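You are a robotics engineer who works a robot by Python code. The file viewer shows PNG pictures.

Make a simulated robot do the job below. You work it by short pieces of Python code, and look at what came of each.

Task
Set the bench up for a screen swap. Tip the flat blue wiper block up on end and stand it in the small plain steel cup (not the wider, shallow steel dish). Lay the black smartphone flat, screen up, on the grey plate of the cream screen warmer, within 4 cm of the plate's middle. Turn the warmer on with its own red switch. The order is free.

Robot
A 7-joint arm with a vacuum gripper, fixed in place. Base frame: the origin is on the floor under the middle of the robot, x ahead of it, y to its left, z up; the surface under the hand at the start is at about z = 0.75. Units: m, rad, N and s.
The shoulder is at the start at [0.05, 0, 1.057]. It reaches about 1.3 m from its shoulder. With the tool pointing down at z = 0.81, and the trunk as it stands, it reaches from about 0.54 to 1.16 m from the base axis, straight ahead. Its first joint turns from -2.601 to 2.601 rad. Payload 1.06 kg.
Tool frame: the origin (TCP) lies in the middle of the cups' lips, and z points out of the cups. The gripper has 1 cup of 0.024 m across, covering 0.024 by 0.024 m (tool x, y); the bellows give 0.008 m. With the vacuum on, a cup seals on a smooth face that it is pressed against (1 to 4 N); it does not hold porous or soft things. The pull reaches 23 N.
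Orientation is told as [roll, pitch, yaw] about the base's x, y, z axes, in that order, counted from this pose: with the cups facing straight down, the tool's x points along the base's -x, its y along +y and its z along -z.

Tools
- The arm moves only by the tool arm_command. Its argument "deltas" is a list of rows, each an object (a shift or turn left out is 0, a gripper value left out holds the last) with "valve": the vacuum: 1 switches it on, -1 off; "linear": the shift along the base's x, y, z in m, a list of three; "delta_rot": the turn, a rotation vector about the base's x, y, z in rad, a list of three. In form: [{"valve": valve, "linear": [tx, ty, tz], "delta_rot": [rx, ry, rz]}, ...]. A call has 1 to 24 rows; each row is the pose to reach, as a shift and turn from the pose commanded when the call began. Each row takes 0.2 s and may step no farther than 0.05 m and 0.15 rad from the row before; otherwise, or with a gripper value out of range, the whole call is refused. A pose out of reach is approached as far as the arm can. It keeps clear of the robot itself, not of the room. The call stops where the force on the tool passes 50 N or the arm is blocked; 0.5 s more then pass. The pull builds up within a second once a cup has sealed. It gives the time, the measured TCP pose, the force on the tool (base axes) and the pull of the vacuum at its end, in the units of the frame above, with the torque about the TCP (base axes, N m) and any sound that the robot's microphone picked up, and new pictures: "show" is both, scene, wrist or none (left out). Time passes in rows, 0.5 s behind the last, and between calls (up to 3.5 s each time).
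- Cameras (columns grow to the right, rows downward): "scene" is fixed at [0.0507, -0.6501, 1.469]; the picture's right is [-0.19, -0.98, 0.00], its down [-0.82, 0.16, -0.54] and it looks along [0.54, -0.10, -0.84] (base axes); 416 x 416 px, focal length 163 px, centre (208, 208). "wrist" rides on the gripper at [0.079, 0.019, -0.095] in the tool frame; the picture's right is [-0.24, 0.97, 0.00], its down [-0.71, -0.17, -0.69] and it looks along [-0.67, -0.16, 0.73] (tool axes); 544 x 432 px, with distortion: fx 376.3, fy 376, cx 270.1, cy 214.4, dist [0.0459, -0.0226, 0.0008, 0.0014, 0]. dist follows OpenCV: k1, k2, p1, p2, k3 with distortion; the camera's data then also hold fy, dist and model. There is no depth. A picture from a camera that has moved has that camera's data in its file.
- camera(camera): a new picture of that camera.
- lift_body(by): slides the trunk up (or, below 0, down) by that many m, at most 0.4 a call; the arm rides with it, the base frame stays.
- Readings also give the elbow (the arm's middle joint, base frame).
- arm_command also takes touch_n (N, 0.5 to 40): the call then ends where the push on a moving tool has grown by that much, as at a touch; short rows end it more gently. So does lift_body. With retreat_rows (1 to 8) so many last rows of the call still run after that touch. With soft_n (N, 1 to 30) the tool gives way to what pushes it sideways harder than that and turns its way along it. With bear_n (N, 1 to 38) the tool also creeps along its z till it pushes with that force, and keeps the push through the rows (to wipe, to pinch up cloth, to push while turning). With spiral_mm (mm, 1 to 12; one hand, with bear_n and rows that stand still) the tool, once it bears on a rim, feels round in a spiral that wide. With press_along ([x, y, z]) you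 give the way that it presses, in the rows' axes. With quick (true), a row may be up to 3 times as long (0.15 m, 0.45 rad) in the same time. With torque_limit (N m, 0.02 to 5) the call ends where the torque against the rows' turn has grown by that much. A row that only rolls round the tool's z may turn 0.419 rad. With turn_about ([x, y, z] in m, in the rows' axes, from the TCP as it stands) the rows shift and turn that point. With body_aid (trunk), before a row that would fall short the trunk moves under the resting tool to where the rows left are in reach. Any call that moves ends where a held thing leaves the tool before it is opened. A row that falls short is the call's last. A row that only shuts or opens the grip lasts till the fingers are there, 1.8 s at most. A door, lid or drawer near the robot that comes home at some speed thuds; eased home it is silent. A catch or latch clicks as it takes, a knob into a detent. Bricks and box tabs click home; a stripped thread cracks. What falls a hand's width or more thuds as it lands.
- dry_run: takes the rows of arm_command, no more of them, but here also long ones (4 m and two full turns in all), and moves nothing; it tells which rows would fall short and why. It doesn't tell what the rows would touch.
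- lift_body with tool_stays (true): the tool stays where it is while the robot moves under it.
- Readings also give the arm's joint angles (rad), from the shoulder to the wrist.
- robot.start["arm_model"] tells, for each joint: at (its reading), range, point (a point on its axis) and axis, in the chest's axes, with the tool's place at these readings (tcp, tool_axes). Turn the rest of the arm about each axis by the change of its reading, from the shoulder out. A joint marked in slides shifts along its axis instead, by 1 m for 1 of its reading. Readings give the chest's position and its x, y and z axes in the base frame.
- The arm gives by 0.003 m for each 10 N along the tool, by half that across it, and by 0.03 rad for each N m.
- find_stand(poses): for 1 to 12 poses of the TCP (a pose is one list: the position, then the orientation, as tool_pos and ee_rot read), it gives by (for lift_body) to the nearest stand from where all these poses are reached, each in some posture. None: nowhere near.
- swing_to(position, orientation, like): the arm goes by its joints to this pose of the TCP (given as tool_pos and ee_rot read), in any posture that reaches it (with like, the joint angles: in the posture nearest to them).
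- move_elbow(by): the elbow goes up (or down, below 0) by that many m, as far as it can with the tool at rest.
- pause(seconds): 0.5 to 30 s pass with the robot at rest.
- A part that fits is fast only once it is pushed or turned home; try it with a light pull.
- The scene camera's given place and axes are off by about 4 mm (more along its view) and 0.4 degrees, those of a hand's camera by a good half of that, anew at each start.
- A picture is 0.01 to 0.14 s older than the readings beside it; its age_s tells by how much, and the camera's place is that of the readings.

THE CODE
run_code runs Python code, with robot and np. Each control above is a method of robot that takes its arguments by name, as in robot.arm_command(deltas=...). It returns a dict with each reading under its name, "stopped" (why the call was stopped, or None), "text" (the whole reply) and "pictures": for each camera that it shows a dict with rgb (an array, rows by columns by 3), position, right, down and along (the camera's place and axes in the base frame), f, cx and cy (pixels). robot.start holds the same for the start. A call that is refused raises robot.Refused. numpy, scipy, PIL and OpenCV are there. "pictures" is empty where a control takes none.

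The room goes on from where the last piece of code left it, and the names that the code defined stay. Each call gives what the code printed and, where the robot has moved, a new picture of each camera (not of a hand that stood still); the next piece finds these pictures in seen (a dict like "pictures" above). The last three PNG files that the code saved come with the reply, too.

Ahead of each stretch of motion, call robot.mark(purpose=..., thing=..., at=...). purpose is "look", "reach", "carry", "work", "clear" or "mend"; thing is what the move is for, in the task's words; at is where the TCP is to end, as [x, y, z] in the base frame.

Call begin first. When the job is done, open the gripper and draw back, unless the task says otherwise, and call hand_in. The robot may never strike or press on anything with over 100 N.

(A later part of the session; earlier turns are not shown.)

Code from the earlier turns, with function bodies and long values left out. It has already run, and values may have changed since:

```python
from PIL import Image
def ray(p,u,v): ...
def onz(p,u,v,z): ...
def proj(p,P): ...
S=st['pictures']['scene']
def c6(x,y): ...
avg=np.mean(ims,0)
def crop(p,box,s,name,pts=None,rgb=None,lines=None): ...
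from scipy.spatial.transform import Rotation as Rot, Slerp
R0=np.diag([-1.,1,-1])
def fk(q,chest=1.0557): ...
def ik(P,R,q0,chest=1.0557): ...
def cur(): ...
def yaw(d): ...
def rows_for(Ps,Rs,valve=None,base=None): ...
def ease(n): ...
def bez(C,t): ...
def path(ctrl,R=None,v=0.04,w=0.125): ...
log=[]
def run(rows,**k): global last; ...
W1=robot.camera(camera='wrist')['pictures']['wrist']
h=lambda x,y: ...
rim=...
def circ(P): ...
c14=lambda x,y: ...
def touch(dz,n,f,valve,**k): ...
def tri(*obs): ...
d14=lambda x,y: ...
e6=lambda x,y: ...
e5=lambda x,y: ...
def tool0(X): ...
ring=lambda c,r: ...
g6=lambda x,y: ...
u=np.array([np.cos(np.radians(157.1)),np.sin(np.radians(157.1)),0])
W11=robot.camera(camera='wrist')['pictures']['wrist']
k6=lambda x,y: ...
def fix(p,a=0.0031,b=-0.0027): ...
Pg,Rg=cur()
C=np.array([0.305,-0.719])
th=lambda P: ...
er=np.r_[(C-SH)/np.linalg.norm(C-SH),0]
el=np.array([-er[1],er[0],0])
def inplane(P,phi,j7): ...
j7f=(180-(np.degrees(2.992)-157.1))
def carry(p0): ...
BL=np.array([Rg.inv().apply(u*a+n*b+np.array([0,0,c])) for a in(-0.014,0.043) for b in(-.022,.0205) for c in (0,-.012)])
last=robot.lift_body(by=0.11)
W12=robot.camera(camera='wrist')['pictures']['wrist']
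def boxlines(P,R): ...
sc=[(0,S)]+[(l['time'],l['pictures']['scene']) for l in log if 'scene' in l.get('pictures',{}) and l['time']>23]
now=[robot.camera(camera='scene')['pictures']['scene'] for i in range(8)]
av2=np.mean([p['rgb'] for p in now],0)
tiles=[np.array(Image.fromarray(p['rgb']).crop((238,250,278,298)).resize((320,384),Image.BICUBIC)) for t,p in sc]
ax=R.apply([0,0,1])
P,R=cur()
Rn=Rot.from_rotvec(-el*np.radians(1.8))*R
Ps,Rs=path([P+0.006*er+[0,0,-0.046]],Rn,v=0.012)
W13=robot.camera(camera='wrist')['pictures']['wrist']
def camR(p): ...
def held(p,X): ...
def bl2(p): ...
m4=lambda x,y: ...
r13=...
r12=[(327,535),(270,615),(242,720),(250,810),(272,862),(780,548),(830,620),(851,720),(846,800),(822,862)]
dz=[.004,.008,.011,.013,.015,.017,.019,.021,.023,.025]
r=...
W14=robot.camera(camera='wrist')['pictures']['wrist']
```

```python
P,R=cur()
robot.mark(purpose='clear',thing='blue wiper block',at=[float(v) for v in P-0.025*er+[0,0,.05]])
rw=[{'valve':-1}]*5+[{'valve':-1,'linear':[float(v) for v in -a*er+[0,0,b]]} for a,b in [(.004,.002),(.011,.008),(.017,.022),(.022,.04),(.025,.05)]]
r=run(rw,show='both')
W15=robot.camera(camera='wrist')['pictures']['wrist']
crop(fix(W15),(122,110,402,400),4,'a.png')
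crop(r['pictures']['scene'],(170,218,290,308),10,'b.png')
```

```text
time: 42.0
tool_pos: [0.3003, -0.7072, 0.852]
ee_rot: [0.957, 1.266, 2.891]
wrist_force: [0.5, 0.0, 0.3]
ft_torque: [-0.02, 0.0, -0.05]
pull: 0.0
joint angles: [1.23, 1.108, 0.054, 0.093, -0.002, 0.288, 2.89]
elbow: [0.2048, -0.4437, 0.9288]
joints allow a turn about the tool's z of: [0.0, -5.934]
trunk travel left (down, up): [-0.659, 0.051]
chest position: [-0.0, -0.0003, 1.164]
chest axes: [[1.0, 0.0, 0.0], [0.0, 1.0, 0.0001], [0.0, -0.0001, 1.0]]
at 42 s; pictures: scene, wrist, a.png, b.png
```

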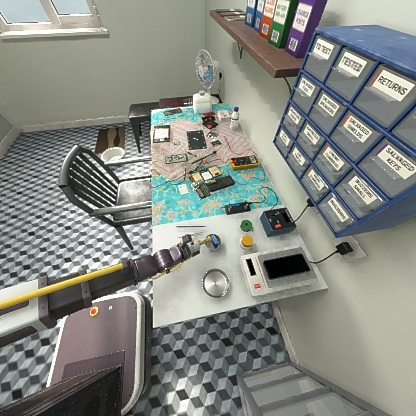

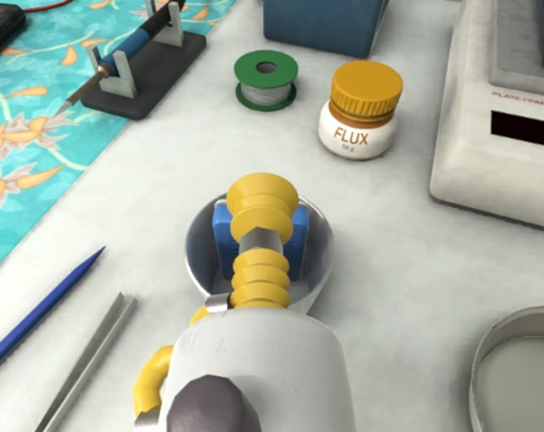

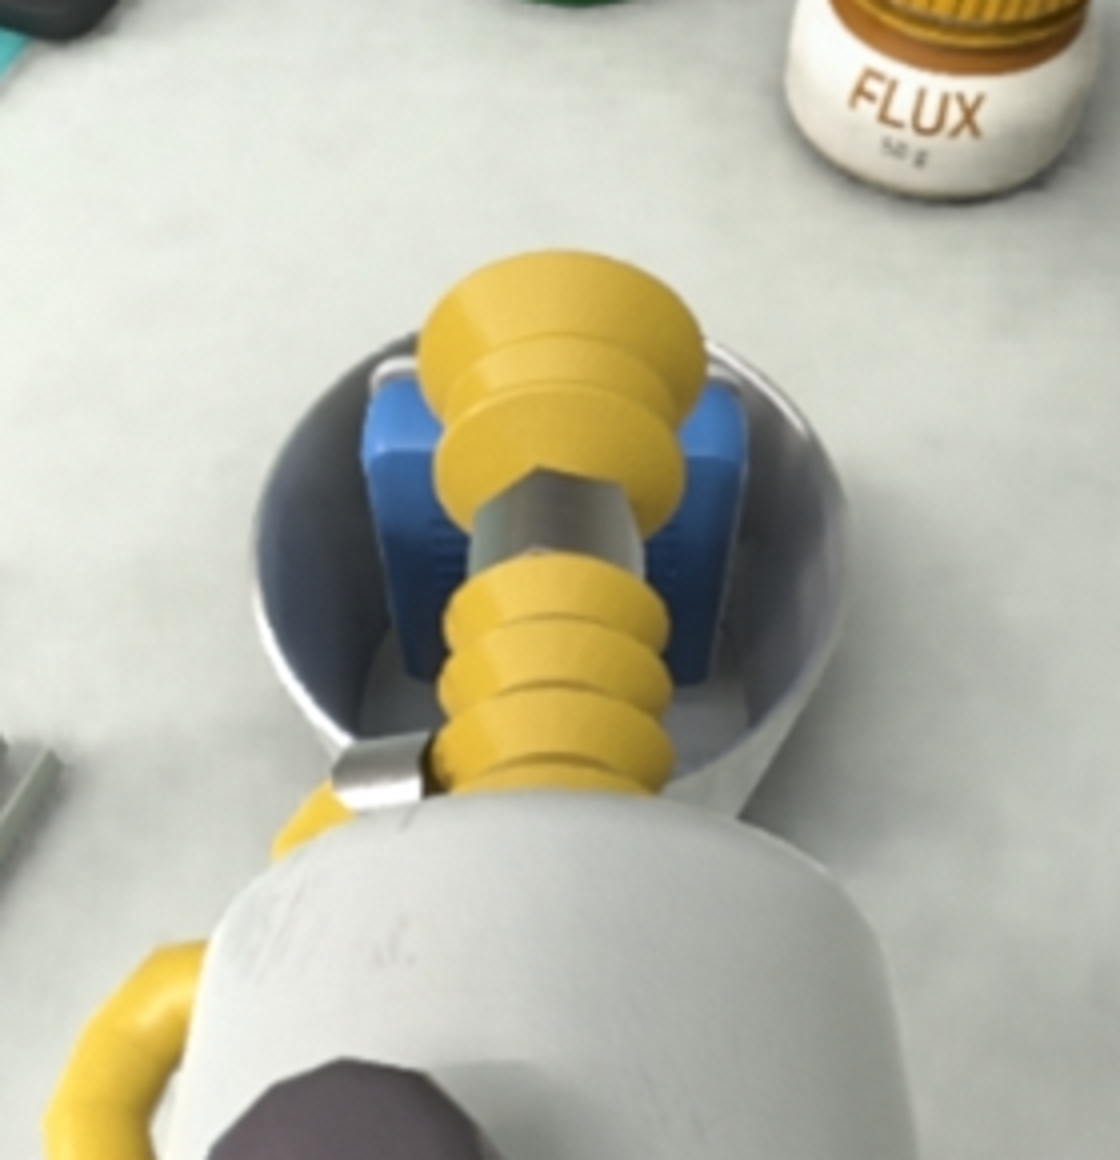

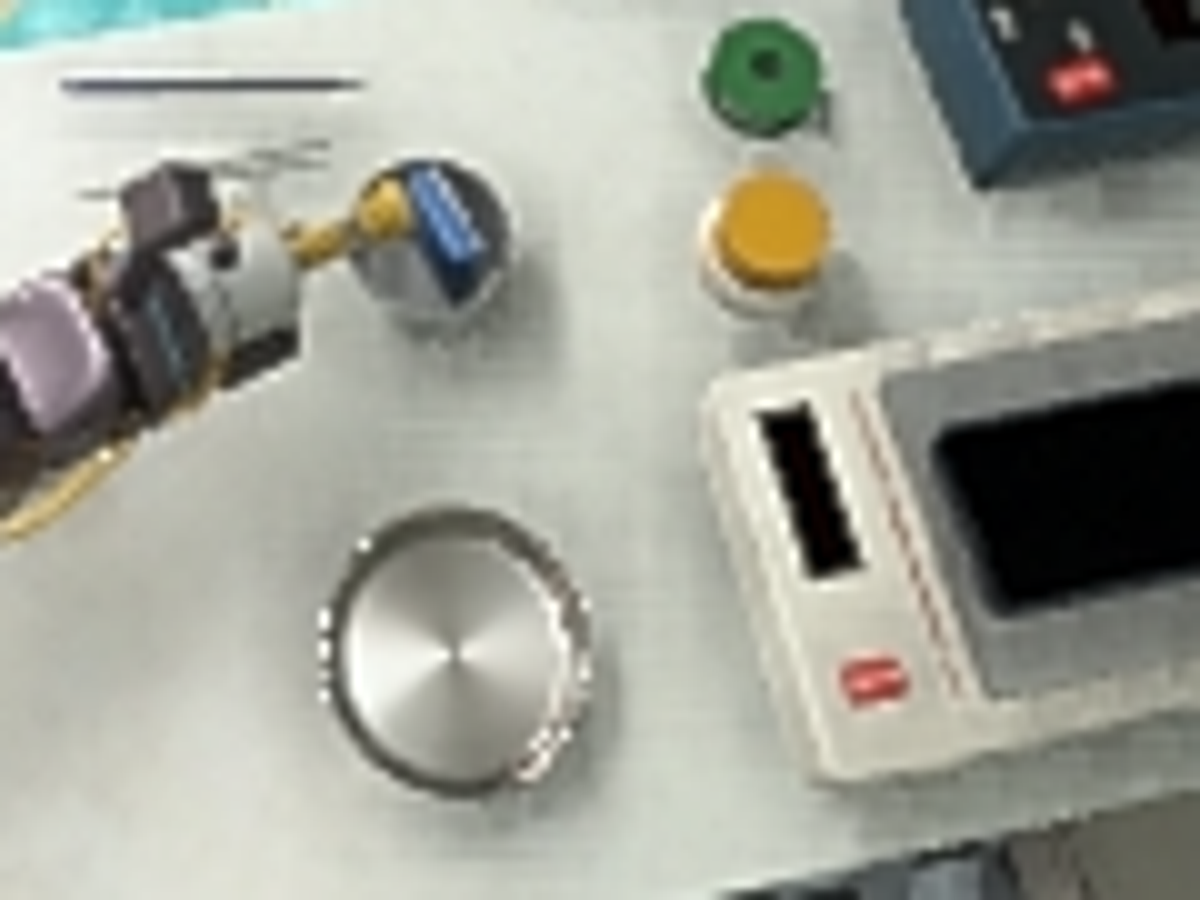

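```python
P,R=cur(); Pe=np.array([0.100,-0.854,0.842])
j7e=th(Pe)+160; s=ease(19)
Ps=[bez([P,[0.24,-0.73,0.885],[0.12,-0.84,0.88],Pe],x) for x in s]
err=(R*inplane(P,80,j7f).inv()).as_rotvec();print(err)
Rs=[inplane(p,80*(1-x),j7f+(j7e-j7f)*x) for p,x in zip(Ps,s)]
rw=rows_for(Ps,Rs,-1,base=(P,inplane(P,80,j7f)))
d=robot.dry_run(deltas=rw)['text'];print(d)
assert 'every row' in d
robot.mark(purpose='mend',thing="warmer's red switch",at=[0.100,-0.856,0.802])
r=run(rw,show='both')
W16=robot.camera(camera='wrist')['pictures']['wrist']
crop(W16,(130,0,370,200),5,'a.png')
```

```text
[-0.0013  0.0012  0.0008]
every row is in reach
time: 46.2
tool_pos: [0.101, -0.8529, 0.8424]
ee_rot: [-0.004, 0.0, -2.794]
wrist_force: [0.4, 0.6, -0.7]
ft_torque: [0.0, 0.02, 0.05]
pull: 0.1
joint angles: [1.511, 1.421, 0.175, 0.209, -0.002, -1.422, 1.283]
elbow: [0.0919, -0.7557, 1.0524]
joints allow a turn about the tool's z of: [1.571, -4.189]
trunk travel left (down, up): [-0.659, 0.051]
chest position: [-0.0, -0.0004, 1.164]
chest axes: [[1.0, 0.0, 0.0], [0.0, 1.0, 0.0001], [0.0, -0.0001, 1.0]]
at 46 s; pictures: scene, wrist, a.png
```

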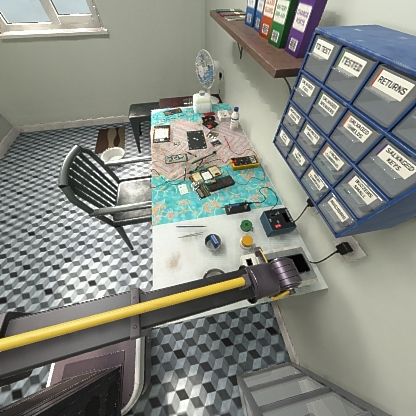

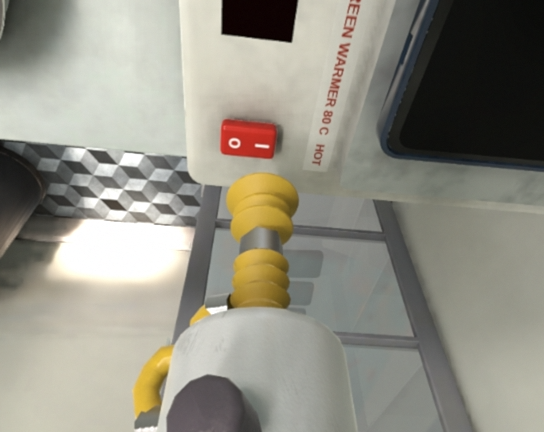

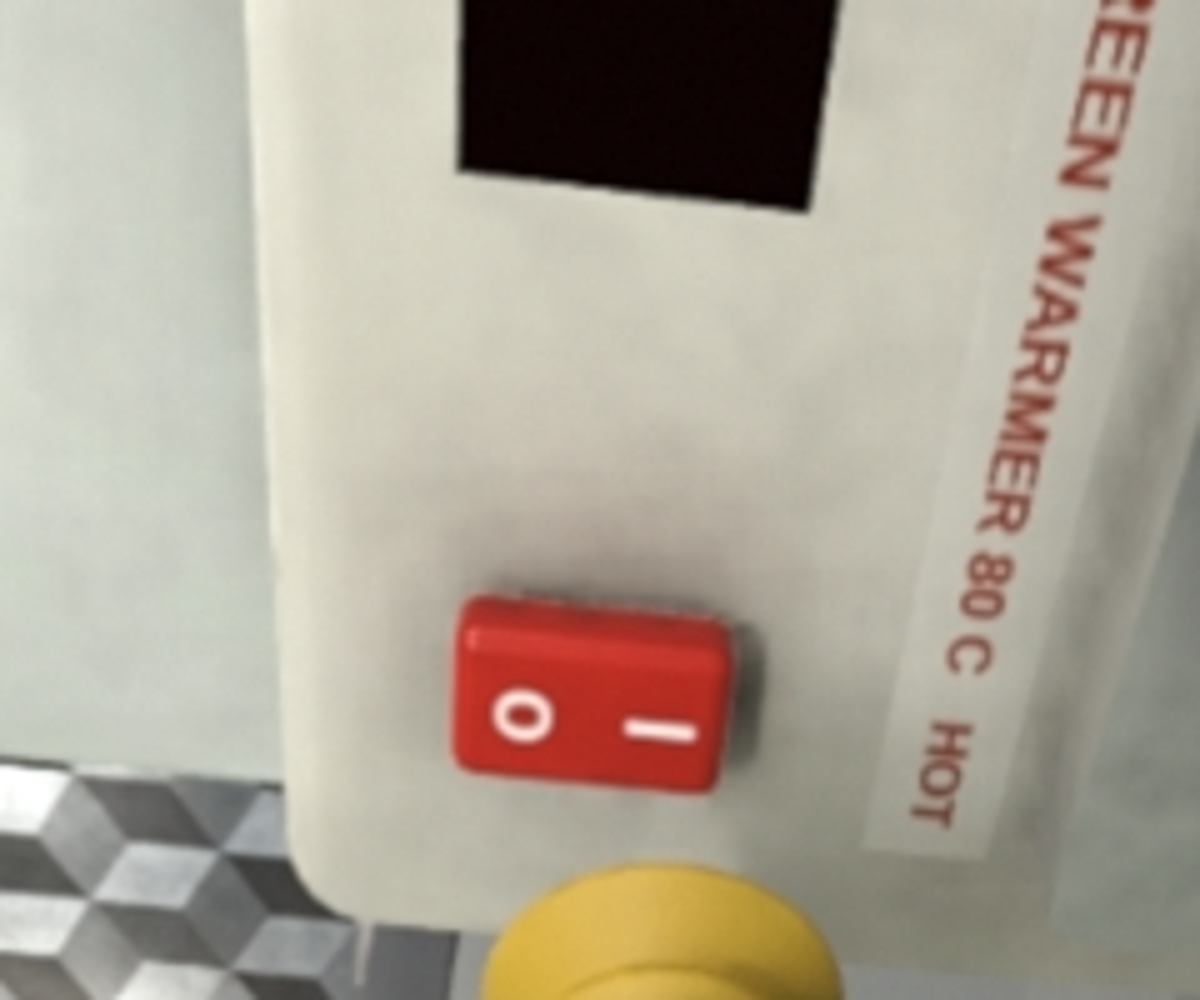

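```python
K=fix(W16);P,R=cur()
eI=onz(K,*e5(727,735),.809);eO=onz(K,*e5(452,712),.809);lip=held(W16,Pg)[0]
print(eI,eO,lip,P)
sh=np.array([eI[0]-lip[0],eI[1]-0.0070-lip[1],0]);print(sh)
zs=[.838,.834,.830,.825,.820,.815,.811,.808,.806,.804,.802,.800,.798,.796,.794]
r=run([{'linear':[float(v) for v in sh*min(1,(i+1)/3)+[0,0,z-P[2]]],'valve':-1} for i,z in enumerate(zs)],touch_n=7,show='both')
W17=robot.camera(camera='wrist')['pictures']['wrist']
crop(W17,(130,40,370,260),5,'a.png')
```

```text
[ 0.102  -0.8564  0.809 ] [ 0.1017 -0.8348  0.809 ] [ 0.101  -0.8526  0.8404] [ 0.101  -0.8529  0.8424]
[ 0.001  -0.0107  0.    ]
time: 49.4
tool_pos: [0.1022, -0.8666, 0.8034]
ee_rot: [-0.003, -0.001, -2.794]
wrist_force: [-0.3, -3.7, 5.5]
ft_torque: [0.11, -0.01, 0.0]
pull: 0.0
joint angles: [1.51, 1.379, 0.185, 0.22, -0.002, -1.382, 1.285]
elbow: [0.0939, -0.7689, 1.0139]
joints allow a turn about the tool's z of: [1.571, -4.189]
trunk travel left (down, up): [-0.659, 0.051]
chest position: [-0.0001, -0.0001, 1.164]
chest axes: [[1.0, 0.0, 0.0001], [0.0, 1.0, -0.0001], [-0.0001, 0.0001, 1.0]]
heard: click
stopped in row 13: the force on the tool changed by as much as was asked; the commanded pose now lies on the row's line, as far along as the tool got
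at 49 s; pictures: scene, wrist, a.png
```

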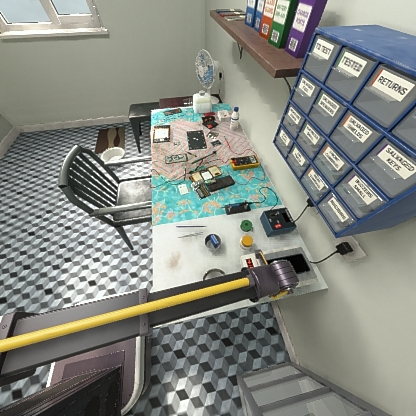

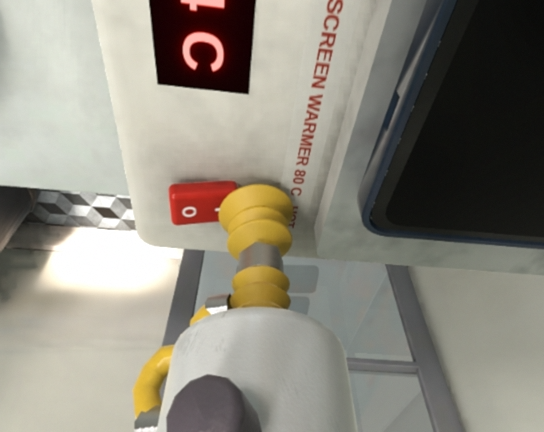

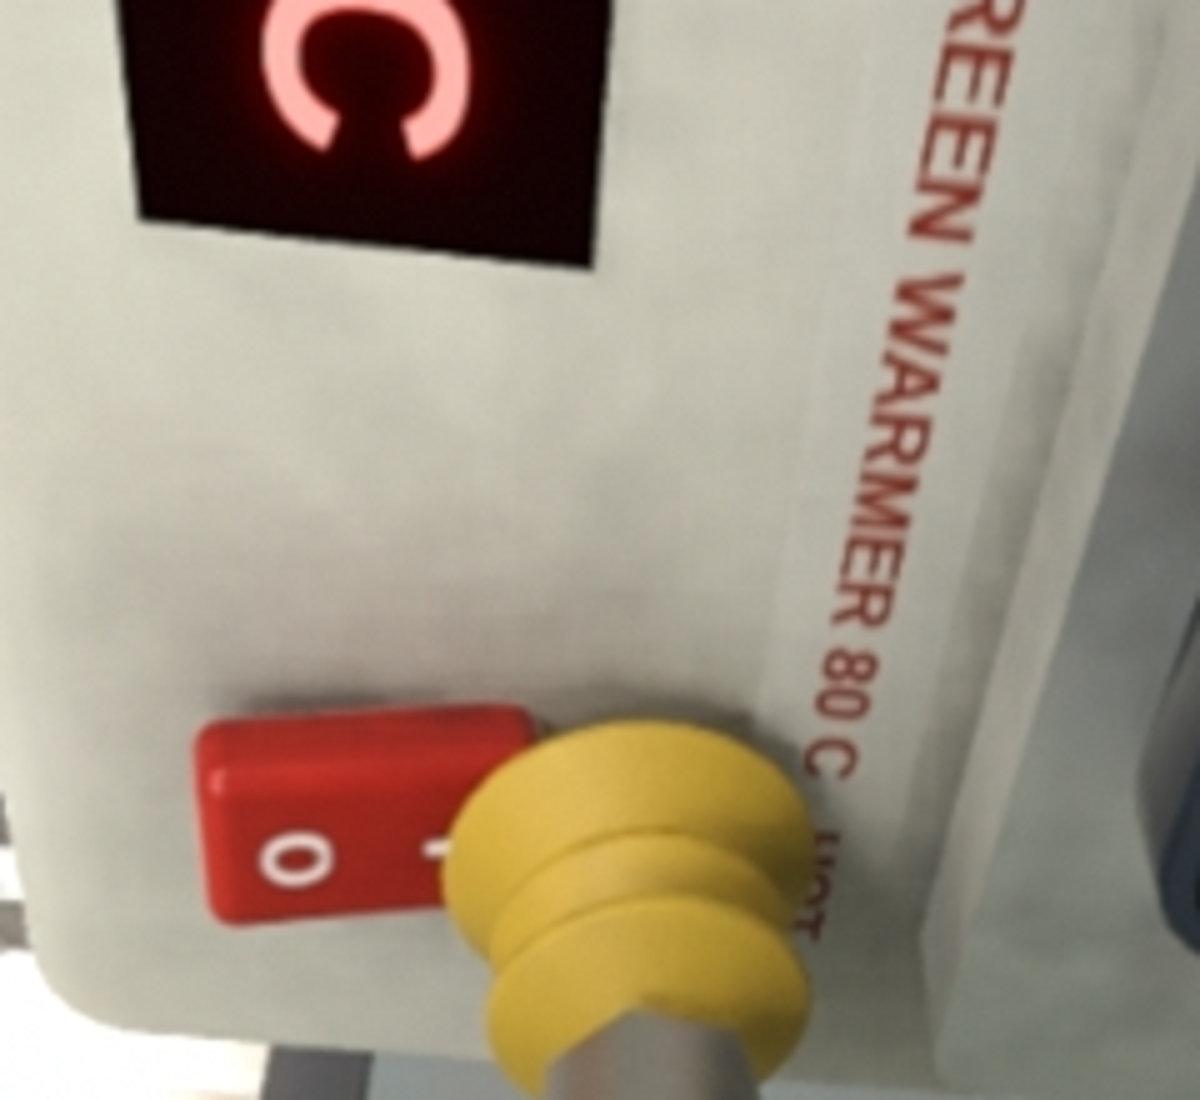

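```python
robot.mark(purpose='clear',thing="warmer's red switch",at=[0.102,-0.865,0.845])
r=run([{'linear':[0,0,z],'valve':-1} for z in (.004,.012,.026,.040)],show='both')
W18=robot.camera(camera='wrist')['pictures']['wrist']
crop(W18,(130,0,370,200),5,'a.png')
```

```text
time: 50.6
tool_pos: [0.1012, -0.8643, 0.8432]
ee_rot: [-0.003, -0.001, -2.794]
wrist_force: [0.4, -0.1, 0.9]
ft_torque: [0.03, 0.01, 0.01]
pull: 0.0
joint angles: [1.51, 1.422, 0.18, 0.215, -0.002, -1.424, 1.285]
elbow: [0.099, -0.7668, 1.0479]
joints allow a turn about the tool's z of: [1.571, -4.189]
trunk travel left (down, up): [-0.659, 0.051]
chest position: [-0.0, -0.0003, 1.164]
chest axes: [[1.0, 0.0, 0.0], [0.0, 1.0, 0.0001], [0.0, -0.0001, 1.0]]
at 51 s; pictures: scene, wrist, a.png
```

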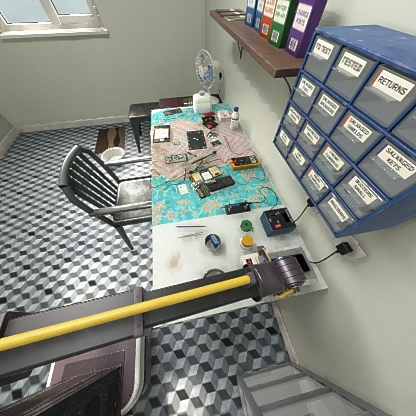

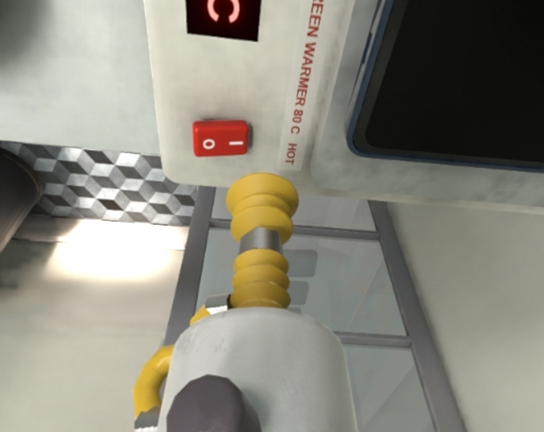

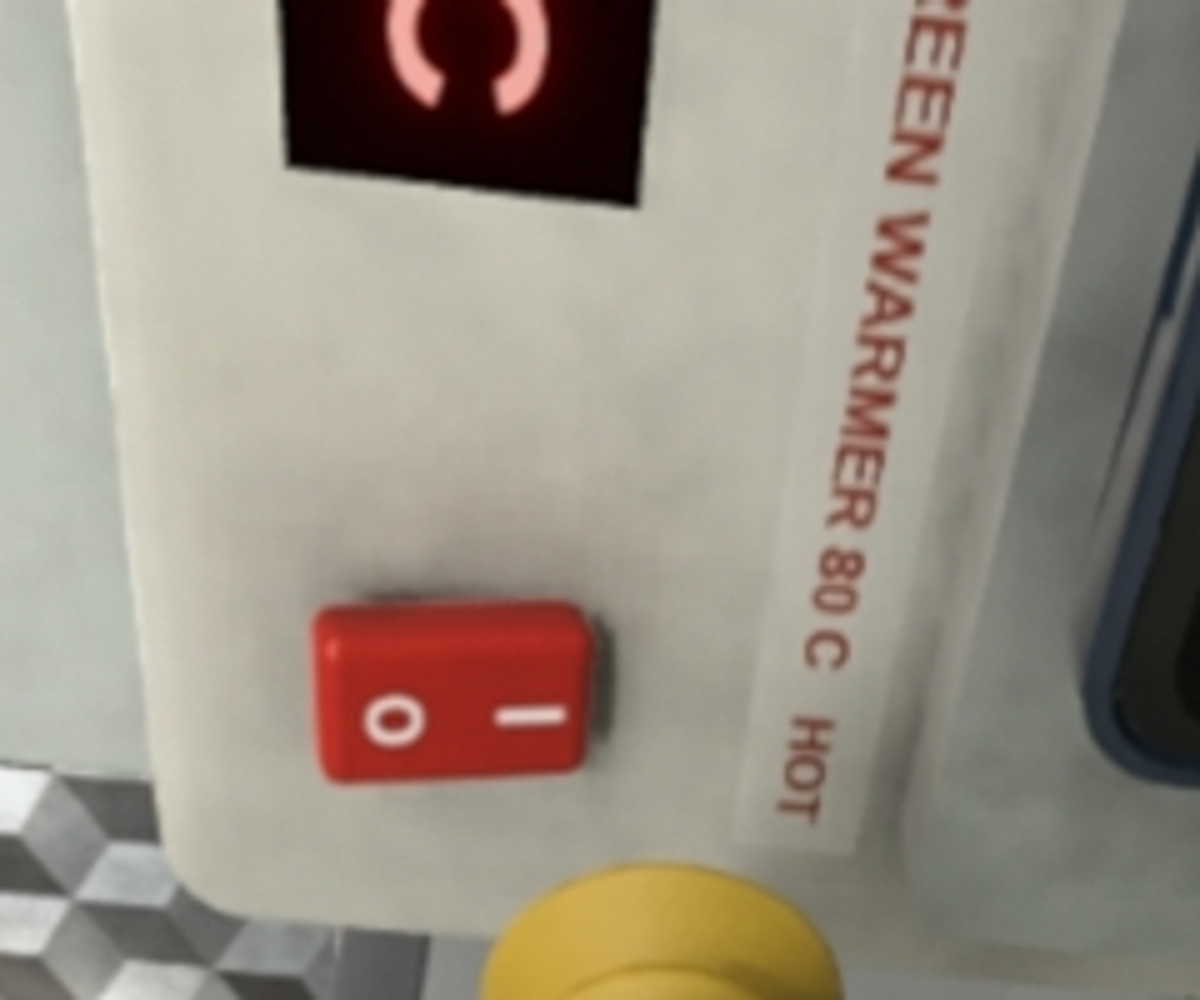

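```python
robot.mark(purpose='clear',thing="screen warmer",at=[0.13,-0.62,0.93])
Ps,Rs=path([[0.105,-0.81,0.90],[0.13,-0.62,0.93]],None,v=0.04)
r=run(rows_for(Ps,Rs,-1),show='both')
av3=np.mean([robot.camera(camera='scene')['pictures']['scene']['rgb'] for i in range(6)],0)
crop(S,(235,240,325,305),14,'a.png',None,av3)
Image.fromarray(np.vstack([avg[190:310,145:335],av3[190:310,145:335]]).astype(np.uint8)).resize((950,1200),Image.BICUBIC).save('b.png')
```

```text
time: 53.1
tool_pos: [0.131, -0.6204, 0.9279]
ee_rot: [-0.003, -0.001, -2.796]
wrist_force: [0.8, -0.3, -0.4]
ft_torque: [-0.02, -0.02, 0.02]
pull: 0.0
joint angles: [1.44, 1.501, 0.058, 0.089, -0.002, -1.503, 1.356]
elbow: [0.1166, -0.5222, 1.132]
joints allow a turn about the tool's z of: [1.571, -4.363]
trunk travel left (down, up): [-0.659, 0.051]
chest position: [-0.0, -0.0003, 1.164]
chest axes: [[1.0, 0.0, 0.0], [0.0, 1.0, 0.0001], [0.0, -0.0001, 1.0]]
at 53 s; pictures: scene, wrist, a.png, b.png
```

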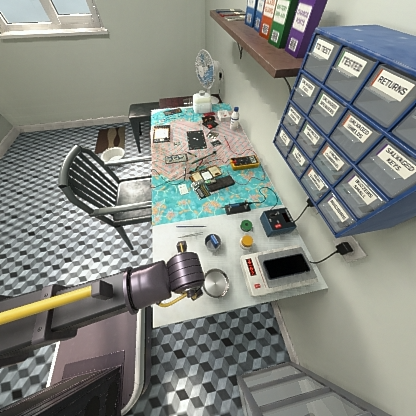

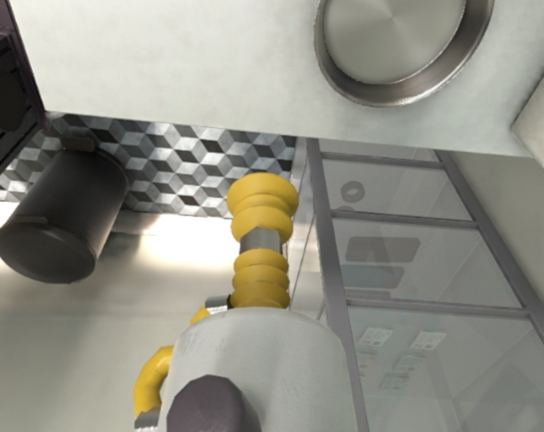

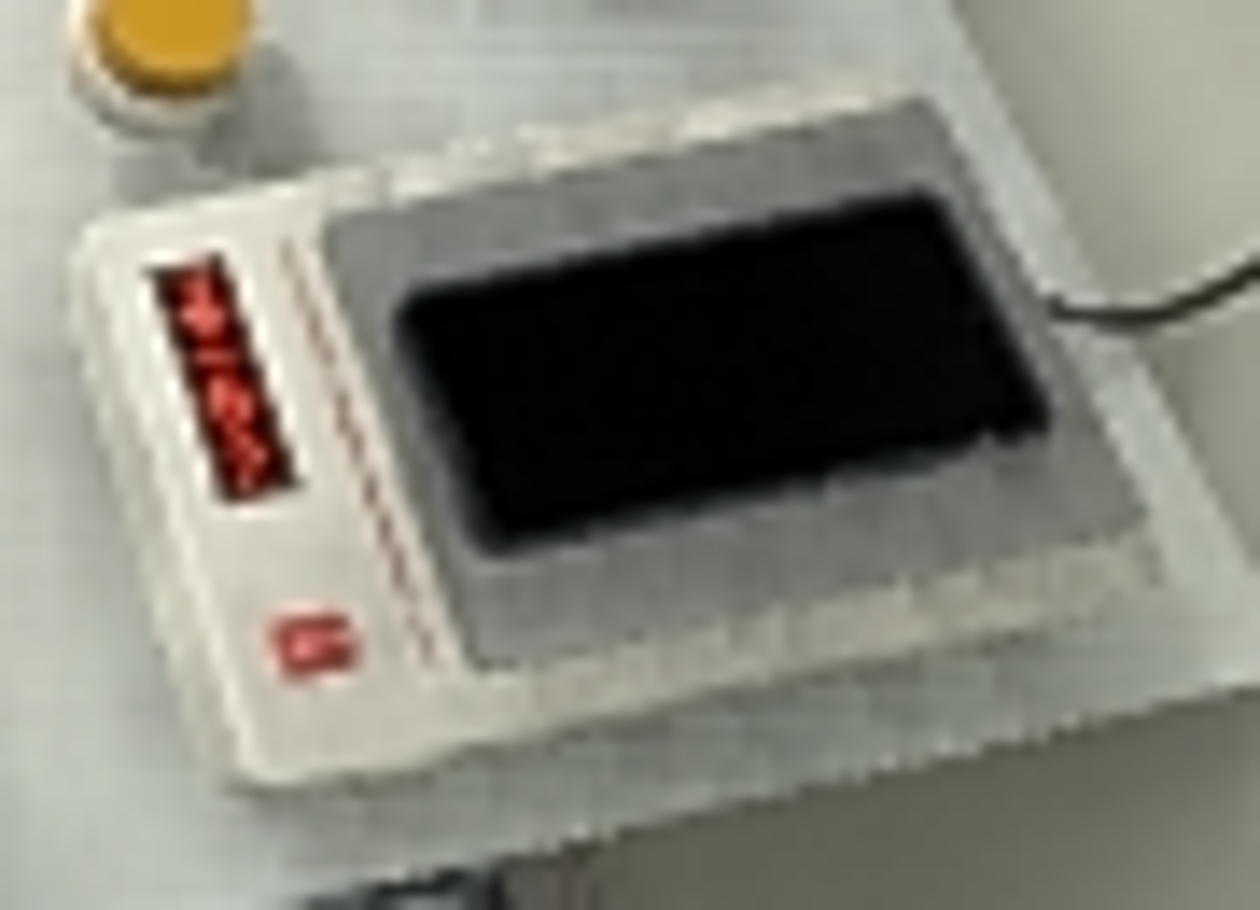

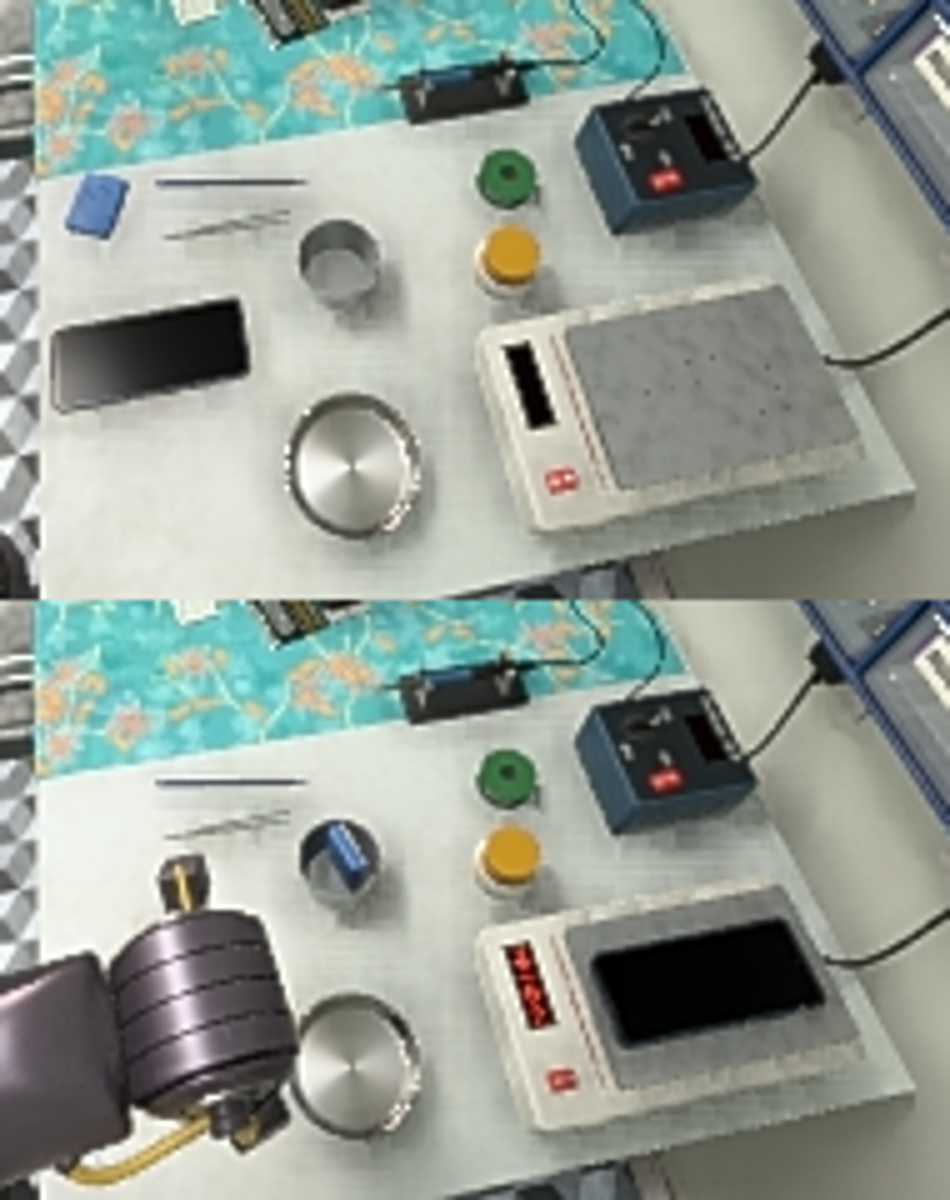

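```python
pc=np.mean([onz(S,*d14(*q),.818) for q in [(322,222),(925,98),(1150,525),(475,675)]],0)
ph=np.mean([onz(S,*d14(*q),.827) for q in [(392,300),(935,188),(1058,430),(488,556)]],0)
print(pc,ph,np.linalg.norm((pc-ph)[:2]))
```

```text
[ 0.1481 -0.975   0.818 ] [ 0.1475 -0.9715  0.827 ] 0.0034999566309950234
at 53 s; pictures: none, as the robot has not moved
```

Request:
hand_in()

```text
Handed in.
```

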